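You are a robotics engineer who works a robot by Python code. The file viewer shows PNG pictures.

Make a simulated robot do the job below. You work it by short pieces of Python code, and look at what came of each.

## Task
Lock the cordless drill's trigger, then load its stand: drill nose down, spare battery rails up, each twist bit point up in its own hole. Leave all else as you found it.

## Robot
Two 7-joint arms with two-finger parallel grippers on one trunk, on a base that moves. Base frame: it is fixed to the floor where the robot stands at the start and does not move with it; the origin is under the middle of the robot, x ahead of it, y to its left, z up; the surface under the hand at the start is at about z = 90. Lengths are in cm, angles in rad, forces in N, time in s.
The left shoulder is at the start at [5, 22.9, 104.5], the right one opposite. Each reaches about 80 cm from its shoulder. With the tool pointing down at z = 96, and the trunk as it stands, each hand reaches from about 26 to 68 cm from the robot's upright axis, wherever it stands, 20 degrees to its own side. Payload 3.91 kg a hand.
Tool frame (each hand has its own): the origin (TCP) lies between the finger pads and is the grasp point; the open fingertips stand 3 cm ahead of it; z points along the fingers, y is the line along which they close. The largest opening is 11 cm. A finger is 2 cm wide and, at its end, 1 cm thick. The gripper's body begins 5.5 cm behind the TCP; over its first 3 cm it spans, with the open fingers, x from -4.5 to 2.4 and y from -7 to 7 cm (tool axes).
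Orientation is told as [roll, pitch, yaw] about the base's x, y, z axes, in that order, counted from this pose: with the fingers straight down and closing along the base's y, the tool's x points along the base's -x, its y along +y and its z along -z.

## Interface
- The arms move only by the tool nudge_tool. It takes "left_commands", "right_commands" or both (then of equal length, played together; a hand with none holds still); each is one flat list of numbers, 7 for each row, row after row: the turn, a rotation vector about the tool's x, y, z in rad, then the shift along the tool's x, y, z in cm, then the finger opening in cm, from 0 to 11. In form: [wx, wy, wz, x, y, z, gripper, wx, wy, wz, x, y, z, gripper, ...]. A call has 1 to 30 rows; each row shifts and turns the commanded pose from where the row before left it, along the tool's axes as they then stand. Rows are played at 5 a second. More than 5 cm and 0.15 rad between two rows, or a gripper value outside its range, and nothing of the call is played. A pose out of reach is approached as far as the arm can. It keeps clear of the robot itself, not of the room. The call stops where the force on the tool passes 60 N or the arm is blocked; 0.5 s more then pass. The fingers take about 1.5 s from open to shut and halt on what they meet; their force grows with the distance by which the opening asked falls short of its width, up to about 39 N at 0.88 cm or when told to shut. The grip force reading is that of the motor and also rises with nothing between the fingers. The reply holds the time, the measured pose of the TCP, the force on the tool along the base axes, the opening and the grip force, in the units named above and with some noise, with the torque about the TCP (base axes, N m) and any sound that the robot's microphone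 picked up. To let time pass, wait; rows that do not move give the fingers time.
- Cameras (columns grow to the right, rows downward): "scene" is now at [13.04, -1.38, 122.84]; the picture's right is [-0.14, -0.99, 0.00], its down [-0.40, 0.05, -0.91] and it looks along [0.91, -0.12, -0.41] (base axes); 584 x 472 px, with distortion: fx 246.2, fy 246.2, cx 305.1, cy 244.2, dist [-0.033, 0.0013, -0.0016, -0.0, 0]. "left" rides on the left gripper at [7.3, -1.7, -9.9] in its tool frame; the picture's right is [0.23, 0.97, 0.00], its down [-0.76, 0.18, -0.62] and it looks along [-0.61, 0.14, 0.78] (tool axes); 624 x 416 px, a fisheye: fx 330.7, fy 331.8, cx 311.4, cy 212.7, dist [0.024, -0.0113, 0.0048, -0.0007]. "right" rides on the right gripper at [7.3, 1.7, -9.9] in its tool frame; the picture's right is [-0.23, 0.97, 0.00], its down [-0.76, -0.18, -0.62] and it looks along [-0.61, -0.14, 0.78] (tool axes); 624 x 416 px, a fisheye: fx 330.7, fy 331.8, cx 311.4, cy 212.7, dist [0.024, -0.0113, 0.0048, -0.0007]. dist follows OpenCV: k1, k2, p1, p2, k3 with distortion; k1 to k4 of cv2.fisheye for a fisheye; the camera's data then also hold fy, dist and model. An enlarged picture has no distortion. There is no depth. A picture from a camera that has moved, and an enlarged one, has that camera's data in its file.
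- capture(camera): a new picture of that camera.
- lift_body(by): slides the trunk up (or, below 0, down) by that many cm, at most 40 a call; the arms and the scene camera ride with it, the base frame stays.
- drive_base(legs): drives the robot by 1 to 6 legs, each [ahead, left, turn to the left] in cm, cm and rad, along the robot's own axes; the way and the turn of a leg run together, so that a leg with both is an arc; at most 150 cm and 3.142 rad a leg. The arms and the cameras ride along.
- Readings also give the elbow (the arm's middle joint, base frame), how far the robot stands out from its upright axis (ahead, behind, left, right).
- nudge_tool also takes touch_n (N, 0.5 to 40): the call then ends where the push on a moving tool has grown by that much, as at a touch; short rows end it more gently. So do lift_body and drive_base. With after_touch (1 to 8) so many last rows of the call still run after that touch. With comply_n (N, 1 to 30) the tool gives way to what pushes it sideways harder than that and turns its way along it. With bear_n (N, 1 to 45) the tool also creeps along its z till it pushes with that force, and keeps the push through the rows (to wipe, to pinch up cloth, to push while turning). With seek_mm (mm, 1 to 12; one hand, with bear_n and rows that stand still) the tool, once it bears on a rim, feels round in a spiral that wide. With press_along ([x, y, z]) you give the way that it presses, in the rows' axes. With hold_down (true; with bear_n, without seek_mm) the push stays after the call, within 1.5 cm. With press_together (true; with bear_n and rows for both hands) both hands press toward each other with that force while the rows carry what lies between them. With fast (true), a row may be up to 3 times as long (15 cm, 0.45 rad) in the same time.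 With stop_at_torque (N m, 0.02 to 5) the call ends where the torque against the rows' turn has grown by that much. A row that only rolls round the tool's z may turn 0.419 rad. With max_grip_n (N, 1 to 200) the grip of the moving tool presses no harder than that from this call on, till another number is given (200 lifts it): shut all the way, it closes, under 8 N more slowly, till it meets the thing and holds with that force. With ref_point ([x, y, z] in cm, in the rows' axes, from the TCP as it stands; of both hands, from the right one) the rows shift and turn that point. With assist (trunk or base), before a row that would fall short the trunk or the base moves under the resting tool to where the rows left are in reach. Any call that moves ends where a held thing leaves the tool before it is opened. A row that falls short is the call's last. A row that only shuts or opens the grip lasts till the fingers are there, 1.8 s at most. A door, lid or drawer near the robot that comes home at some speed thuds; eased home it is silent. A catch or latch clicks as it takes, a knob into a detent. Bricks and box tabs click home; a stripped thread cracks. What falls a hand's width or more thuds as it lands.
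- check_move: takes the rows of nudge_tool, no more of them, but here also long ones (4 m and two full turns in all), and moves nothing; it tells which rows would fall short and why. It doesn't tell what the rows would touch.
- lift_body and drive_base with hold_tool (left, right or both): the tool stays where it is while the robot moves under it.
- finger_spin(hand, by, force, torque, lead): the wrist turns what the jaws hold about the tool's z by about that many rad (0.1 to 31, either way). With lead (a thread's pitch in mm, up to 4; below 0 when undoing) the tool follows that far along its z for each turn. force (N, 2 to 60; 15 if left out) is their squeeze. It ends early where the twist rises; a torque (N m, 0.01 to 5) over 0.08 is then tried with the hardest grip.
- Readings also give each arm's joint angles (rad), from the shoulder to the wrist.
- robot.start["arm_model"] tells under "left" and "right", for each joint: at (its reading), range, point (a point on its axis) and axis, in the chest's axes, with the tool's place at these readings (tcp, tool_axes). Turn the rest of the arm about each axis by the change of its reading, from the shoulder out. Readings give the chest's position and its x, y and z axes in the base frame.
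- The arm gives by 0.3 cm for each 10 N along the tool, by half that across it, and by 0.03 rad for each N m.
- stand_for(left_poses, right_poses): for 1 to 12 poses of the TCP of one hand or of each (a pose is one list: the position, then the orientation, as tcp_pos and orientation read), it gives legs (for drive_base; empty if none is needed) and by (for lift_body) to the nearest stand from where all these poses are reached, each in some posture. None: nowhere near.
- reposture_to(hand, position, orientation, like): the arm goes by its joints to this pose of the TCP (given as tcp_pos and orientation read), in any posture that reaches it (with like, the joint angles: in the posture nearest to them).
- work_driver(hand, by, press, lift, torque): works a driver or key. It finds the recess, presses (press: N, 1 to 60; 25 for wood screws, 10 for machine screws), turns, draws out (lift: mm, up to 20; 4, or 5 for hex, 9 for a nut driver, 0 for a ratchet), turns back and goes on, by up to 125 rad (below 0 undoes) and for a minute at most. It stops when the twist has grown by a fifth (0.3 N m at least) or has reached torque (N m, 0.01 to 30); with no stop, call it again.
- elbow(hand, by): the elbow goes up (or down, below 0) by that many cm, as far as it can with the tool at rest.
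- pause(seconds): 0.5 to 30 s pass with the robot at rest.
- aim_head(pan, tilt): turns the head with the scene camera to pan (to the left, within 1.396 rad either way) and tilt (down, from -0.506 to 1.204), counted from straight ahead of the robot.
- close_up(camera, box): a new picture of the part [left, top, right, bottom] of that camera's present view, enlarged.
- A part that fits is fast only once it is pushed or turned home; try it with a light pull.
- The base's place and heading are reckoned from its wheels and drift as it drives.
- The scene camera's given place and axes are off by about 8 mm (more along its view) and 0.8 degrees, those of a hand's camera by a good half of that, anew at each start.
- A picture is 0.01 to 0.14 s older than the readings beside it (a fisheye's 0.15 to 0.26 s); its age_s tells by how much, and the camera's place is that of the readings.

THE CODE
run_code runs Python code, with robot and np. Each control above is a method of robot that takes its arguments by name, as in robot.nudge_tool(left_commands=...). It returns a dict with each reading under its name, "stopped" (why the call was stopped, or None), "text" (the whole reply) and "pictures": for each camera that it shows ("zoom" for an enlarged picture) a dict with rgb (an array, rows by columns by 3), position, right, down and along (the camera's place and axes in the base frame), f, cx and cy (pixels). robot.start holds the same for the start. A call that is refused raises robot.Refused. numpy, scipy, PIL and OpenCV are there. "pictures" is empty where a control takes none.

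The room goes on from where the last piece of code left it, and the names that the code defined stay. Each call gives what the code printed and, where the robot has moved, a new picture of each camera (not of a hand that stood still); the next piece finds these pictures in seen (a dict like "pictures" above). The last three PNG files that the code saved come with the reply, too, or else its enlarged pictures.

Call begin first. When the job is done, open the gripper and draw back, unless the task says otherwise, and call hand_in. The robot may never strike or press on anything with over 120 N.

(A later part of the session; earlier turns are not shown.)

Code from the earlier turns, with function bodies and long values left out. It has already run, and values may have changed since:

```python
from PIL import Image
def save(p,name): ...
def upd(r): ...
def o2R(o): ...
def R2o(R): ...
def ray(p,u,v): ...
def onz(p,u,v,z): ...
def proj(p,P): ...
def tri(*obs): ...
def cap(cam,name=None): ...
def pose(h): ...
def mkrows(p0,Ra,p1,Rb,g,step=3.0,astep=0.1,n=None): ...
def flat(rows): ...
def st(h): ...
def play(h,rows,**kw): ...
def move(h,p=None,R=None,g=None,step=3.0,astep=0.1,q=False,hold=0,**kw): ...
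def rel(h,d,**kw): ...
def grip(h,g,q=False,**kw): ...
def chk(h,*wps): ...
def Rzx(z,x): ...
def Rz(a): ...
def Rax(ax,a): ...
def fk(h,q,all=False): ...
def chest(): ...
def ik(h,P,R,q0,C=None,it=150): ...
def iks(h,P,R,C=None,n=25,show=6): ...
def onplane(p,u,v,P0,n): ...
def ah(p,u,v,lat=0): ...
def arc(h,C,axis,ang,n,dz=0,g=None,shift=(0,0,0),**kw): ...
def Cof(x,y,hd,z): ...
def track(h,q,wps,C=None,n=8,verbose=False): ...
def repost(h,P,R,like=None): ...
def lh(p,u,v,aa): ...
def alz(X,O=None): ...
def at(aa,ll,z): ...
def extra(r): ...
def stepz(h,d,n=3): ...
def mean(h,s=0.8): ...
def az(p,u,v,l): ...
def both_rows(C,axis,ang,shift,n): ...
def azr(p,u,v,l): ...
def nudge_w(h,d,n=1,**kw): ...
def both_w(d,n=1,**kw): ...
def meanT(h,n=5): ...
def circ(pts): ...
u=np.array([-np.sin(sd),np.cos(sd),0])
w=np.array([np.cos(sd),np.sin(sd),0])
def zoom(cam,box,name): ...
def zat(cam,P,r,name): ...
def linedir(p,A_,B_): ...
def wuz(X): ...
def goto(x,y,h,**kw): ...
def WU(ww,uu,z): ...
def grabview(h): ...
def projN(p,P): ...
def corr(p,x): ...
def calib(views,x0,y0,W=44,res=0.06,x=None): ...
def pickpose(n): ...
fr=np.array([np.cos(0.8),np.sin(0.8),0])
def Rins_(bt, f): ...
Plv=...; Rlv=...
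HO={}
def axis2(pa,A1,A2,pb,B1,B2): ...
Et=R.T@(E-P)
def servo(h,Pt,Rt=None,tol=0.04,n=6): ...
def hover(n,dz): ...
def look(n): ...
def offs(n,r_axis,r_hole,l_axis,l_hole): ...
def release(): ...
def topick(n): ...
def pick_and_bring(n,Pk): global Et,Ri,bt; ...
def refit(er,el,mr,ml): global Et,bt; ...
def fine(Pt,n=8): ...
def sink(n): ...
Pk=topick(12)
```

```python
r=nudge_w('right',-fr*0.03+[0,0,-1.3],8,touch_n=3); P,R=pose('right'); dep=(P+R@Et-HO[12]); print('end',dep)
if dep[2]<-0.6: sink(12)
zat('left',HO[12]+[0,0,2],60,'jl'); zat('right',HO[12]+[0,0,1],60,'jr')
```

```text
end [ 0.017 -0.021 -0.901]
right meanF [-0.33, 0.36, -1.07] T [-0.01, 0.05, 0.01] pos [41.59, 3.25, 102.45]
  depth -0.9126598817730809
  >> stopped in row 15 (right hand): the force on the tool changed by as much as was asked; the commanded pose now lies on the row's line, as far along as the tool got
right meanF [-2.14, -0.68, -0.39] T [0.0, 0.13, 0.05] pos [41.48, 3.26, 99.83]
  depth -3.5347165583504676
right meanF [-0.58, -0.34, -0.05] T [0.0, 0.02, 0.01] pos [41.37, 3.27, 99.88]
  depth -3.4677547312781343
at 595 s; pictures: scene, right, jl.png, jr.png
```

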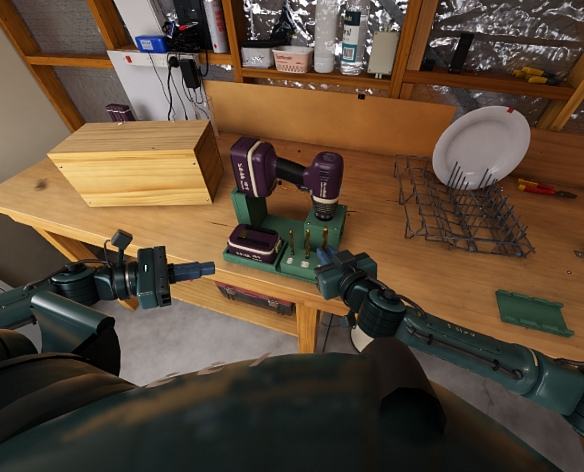

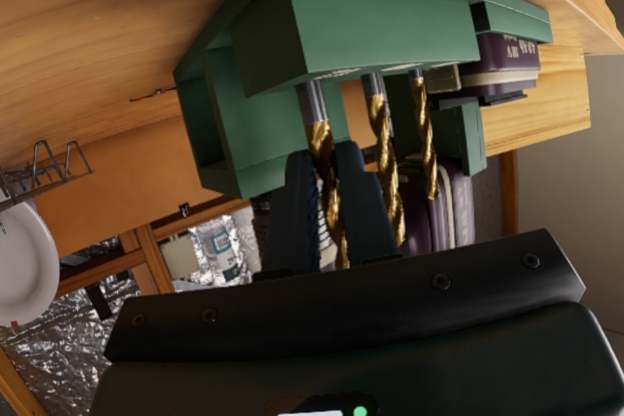

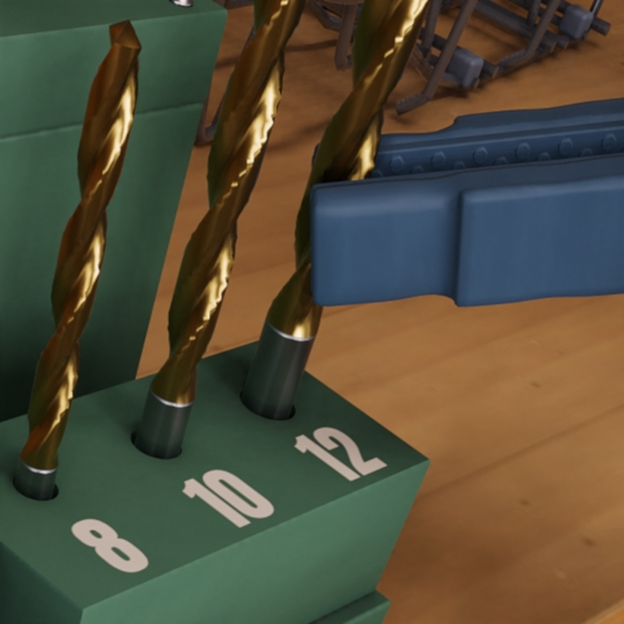

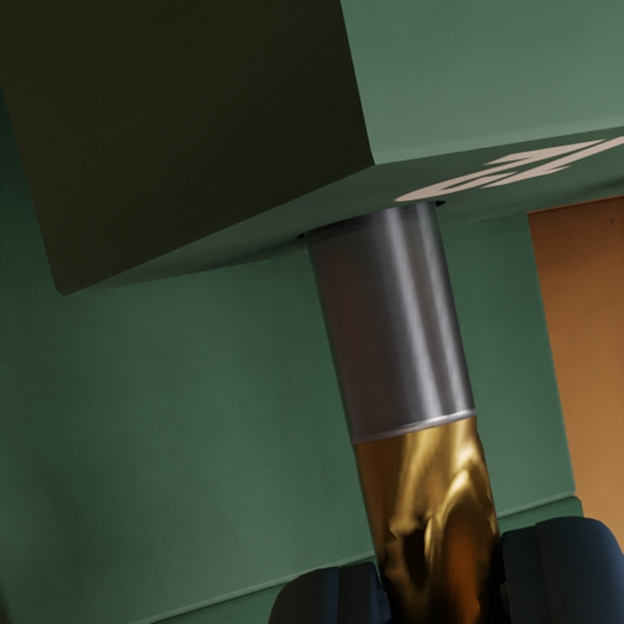

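```python
release(); zat('left',HO[10]+[0,0,5],100,'fin_l')
move('left',Plv+[0,10,14],Rlv,q=True)
Rtop=Rzx([0,0,-1],u); Ptop=WU(-1.7*0-1.4,6,126)
wps=[(np.array([38,-12,124.]),Rzx([0.3,0.2,-0.9],-w)),(np.array([45,0,128.]),Rzx([0,0,-1],Rz(-0.9)@-w)),(Ptop,Rtop)]
r=chk('right',*wps)
if 'short' not in r['text']:
    for P_,R_ in wps: move('right',P_,R_,g=11,step=2,q=True)
    st('right'); upd(robot.pause(seconds=0.5))
    zat('right',WU(0.3,2.8,108.5),70,'fin_r')
```

```text
right hand would fall short: row 3 (row 3: joint 2 at its end (1 is at the shoulder); short by 7.0 cm and 0.297 rad; no clear posture reaches the last pose from here; it does with the base 20.0 cm ahead and 0.0 to the left; it does with the tool turned by [0.419, -0.314, 0.0] rad about the base axes; with assist the robot looks for a place from which the rows are in reach)
at 602 s; pictures: scene, right, left, fin_l.png
```

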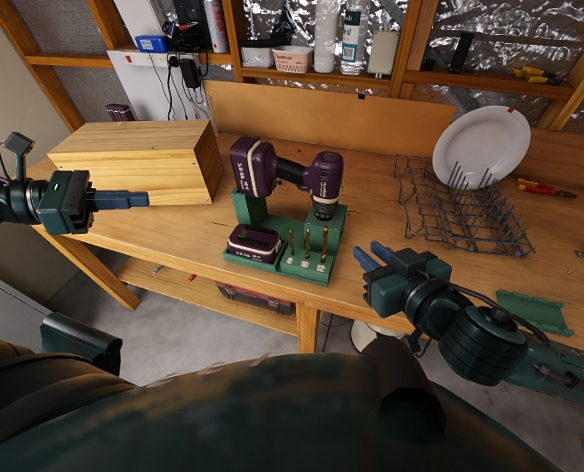

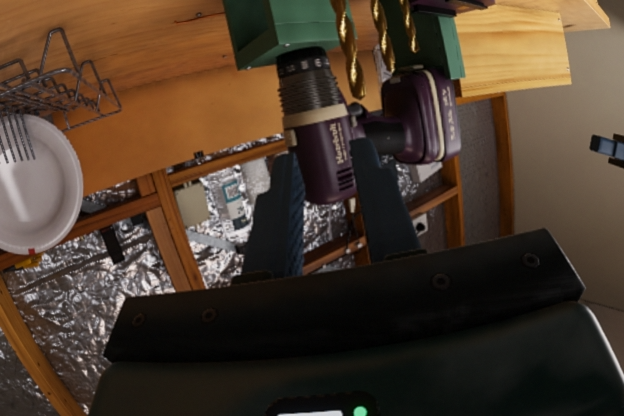

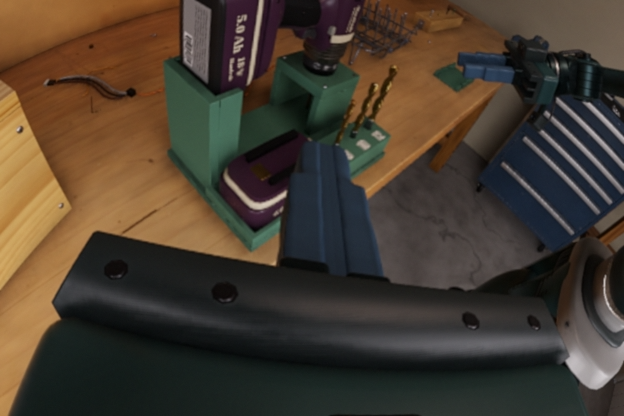

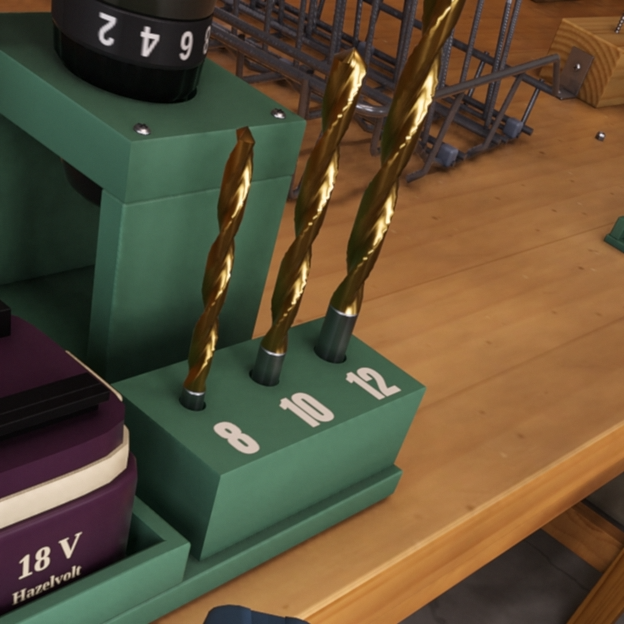

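```python
move('right',[36,-18,120],Rzx([0.4,0.3,-0.85],-w),g=11,step=2,q=True)
move('right',[38,-20,127],Rzx([0,0,-1],Rz(-0.6)@-w),step=2)
goto(1.5,14,0.12)
Ptop=WU(-1.4,10,127)
r=chk('right',(Ptop,Rtop))
if 'short' not in r['text']:
    move('right',Ptop,Rtop,step=2); upd(robot.pause(seconds=0.5))
    z_=zat('right',WU(0.3,2.8,108.5),70,'fin_r')
    Image.fromarray((255*(z_['rgb']/255.)**0.6).astype(np.uint8)).save('fin_r.png')
```

```text
>> right hand out of reach, approached as far as the arm can: row 3 (row 3: joint 4 at its end (1 is at the shoulder); short by 1.7 cm and 0.105 rad)
  >> right hand out of reach, approached as far as the arm can: row 1 (row 1: joint 4 at its end (1 is at the shoulder); short by 0.7 cm and 0.052 rad)
right pos [37.03, -8.25, 112.51] ori [0.221, -1.039, 0.468] F [-0.6, 0.8, 0.5] T [0.01, 0.0, -0.01] w 10.98 gf 0.0 
   q [0.976, 0.714, -1.257, 2.51, 0.312, -1.314, 1.185] el [29.34, -47.88, 113.93] stopped None chest [-1.36, -9.54, 127.24]
[1.18, 15.28, 0.124] None
every row is in reach
right pos [50.15, 18.33, 126.89] ori [-0.003, -0.001, -1.439] F [-0.1, -0.3, -0.1] T [-0.02, -0.02, -0.01] w 10.98 gf 0.1 
   q [1.948, 0.229, -1.538, 1.262, 1.892, -1.792, 2.641] el [37.87, -8.01, 138.73] stopped None chest [1.31, 15.42, 127.5]
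at 612 s; pictures: scene, right, left, fin_r.png
```

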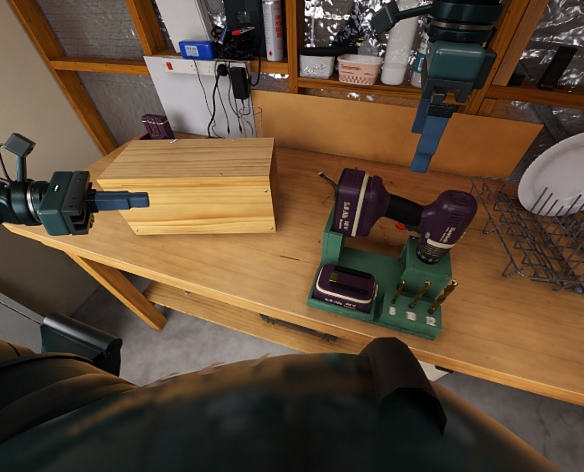

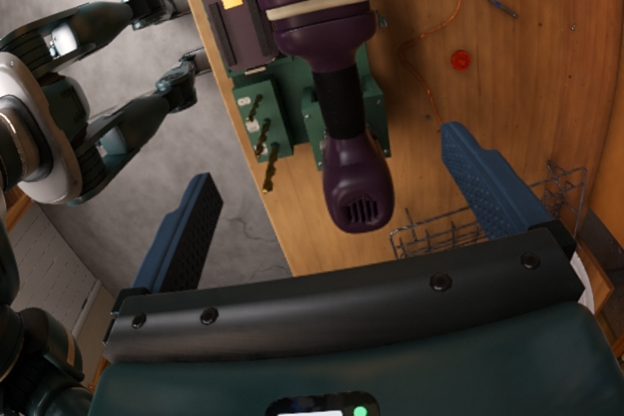

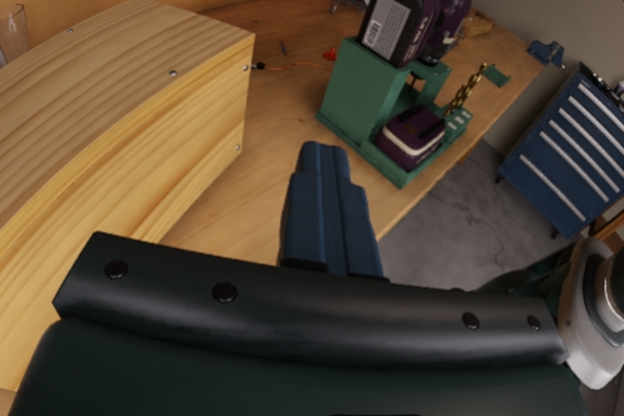

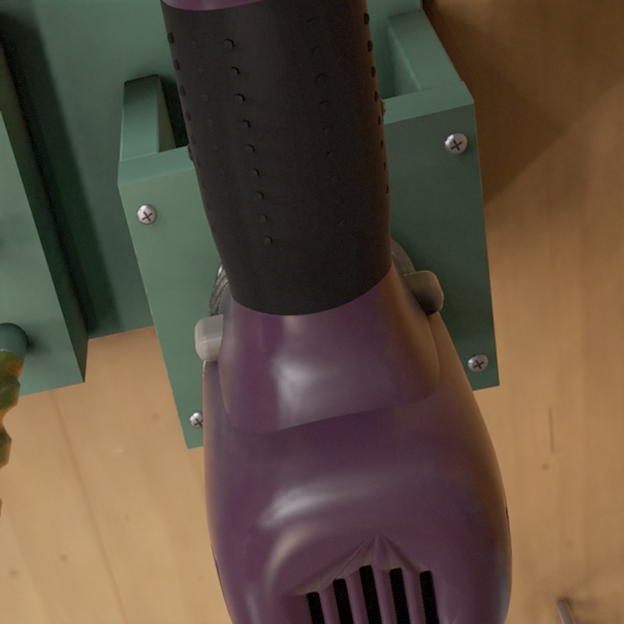

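```python
r=upd(robot.drive_base(legs=[[-22,0,0]])); extra(r)
grip('left',11,q=True)
r=chk('right',(pose('right')[0]+[-2,-30,0],Rzx([0,0,-1],-w)))
if 'short' not in r['text']: move('right',pose('right')[0]+[-2,-30,0],Rzx([0,0,-1],-w),step=2.5)
upd(robot.aim_head(pan=-0.05,tilt=0.55)); upd(robot.pause(seconds=3))
zat('scene',WU(-5,9,102),62,'fin_s')
zat('scene',[58,-55,92],80,'fin_s2')
zat('scene',[75,52,98],80,'fin_s3')
st('left'); st('right')
```

```text
every row is in reach
right pos [26.95, -14.74, 126.68] ori [0.0, -0.004, 0.129] F [-0.1, 0.4, -0.4] T [0.02, -0.02, -0.01] w 10.98 gf 0.0 
   q [2.03, 1.059, -1.587, 1.686, 1.847, -1.92, 0.665] el [5.86, -33.2, 135.02] stopped None chest [-20.18, 12.78, 127.46]
left pos [7.68, 57.18, 115.92] ori [0.005, 1.281, 2.425] F [-0.6, -0.1, -0.3] T [0.02, -0.01, 0.01] w 11.0 gf 0.1 
   q [1.672, 2.094, -1.829, 2.021, -0.386, 0.895, -1.506] el [-35.06, 61.78, 125.3] stopped None chest [-20.19, 12.77, 127.46]
right pos [26.95, -14.73, 126.69] ori [0.0, -0.004, 0.127] F [-0.3, -0.1, 0.4] T [0.01, 0.0, -0.02] w 10.98 gf 0.0 
   q [2.03, 1.058, -1.588, 1.686, 1.847, -1.92, 0.667] el [5.97, -33.38, 135.13] stopped None chest [-20.19, 12.77, 127.46]
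at 624 s; pictures: scene, right, left, fin_s.png, fin_s2.png, fin_s3.png
```

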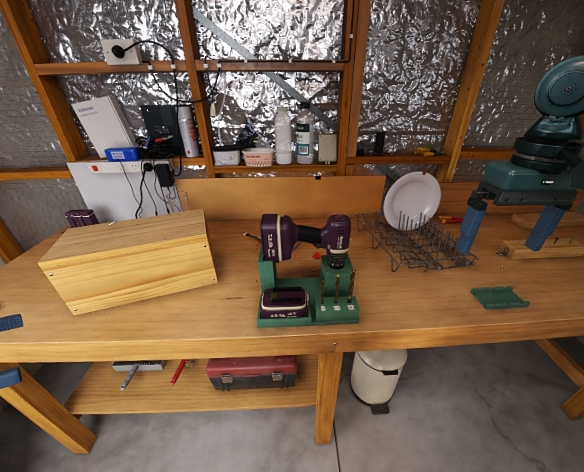

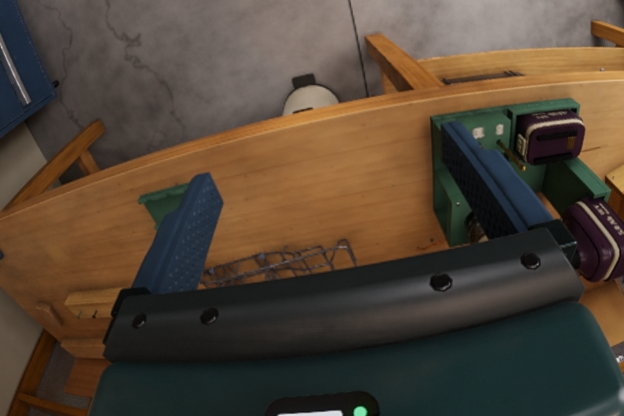

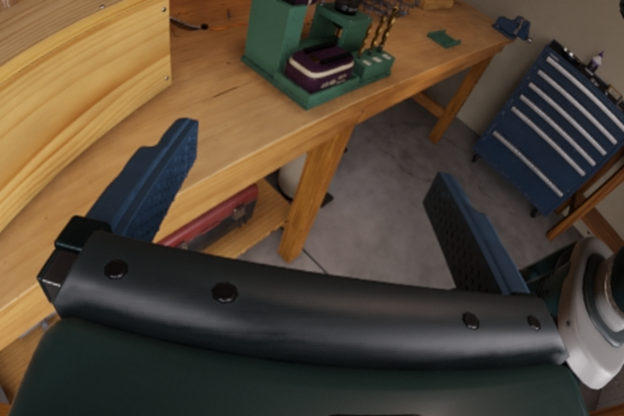

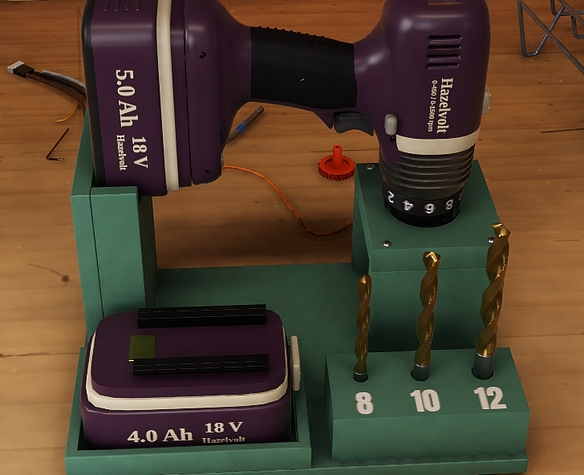

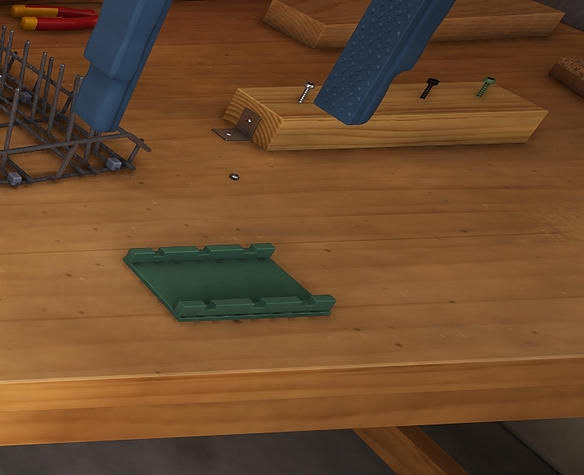

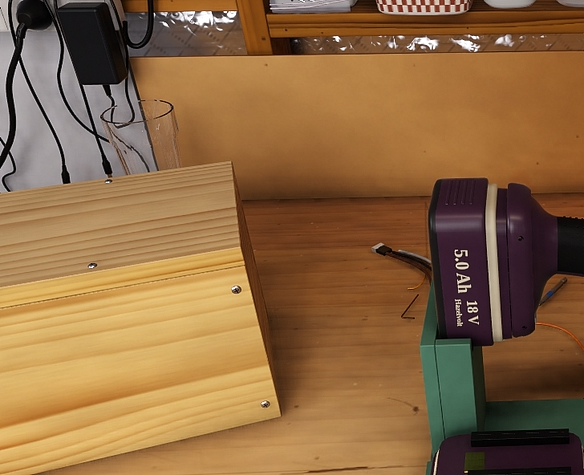

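Request:
hand_in()

```text
Handed in.
```

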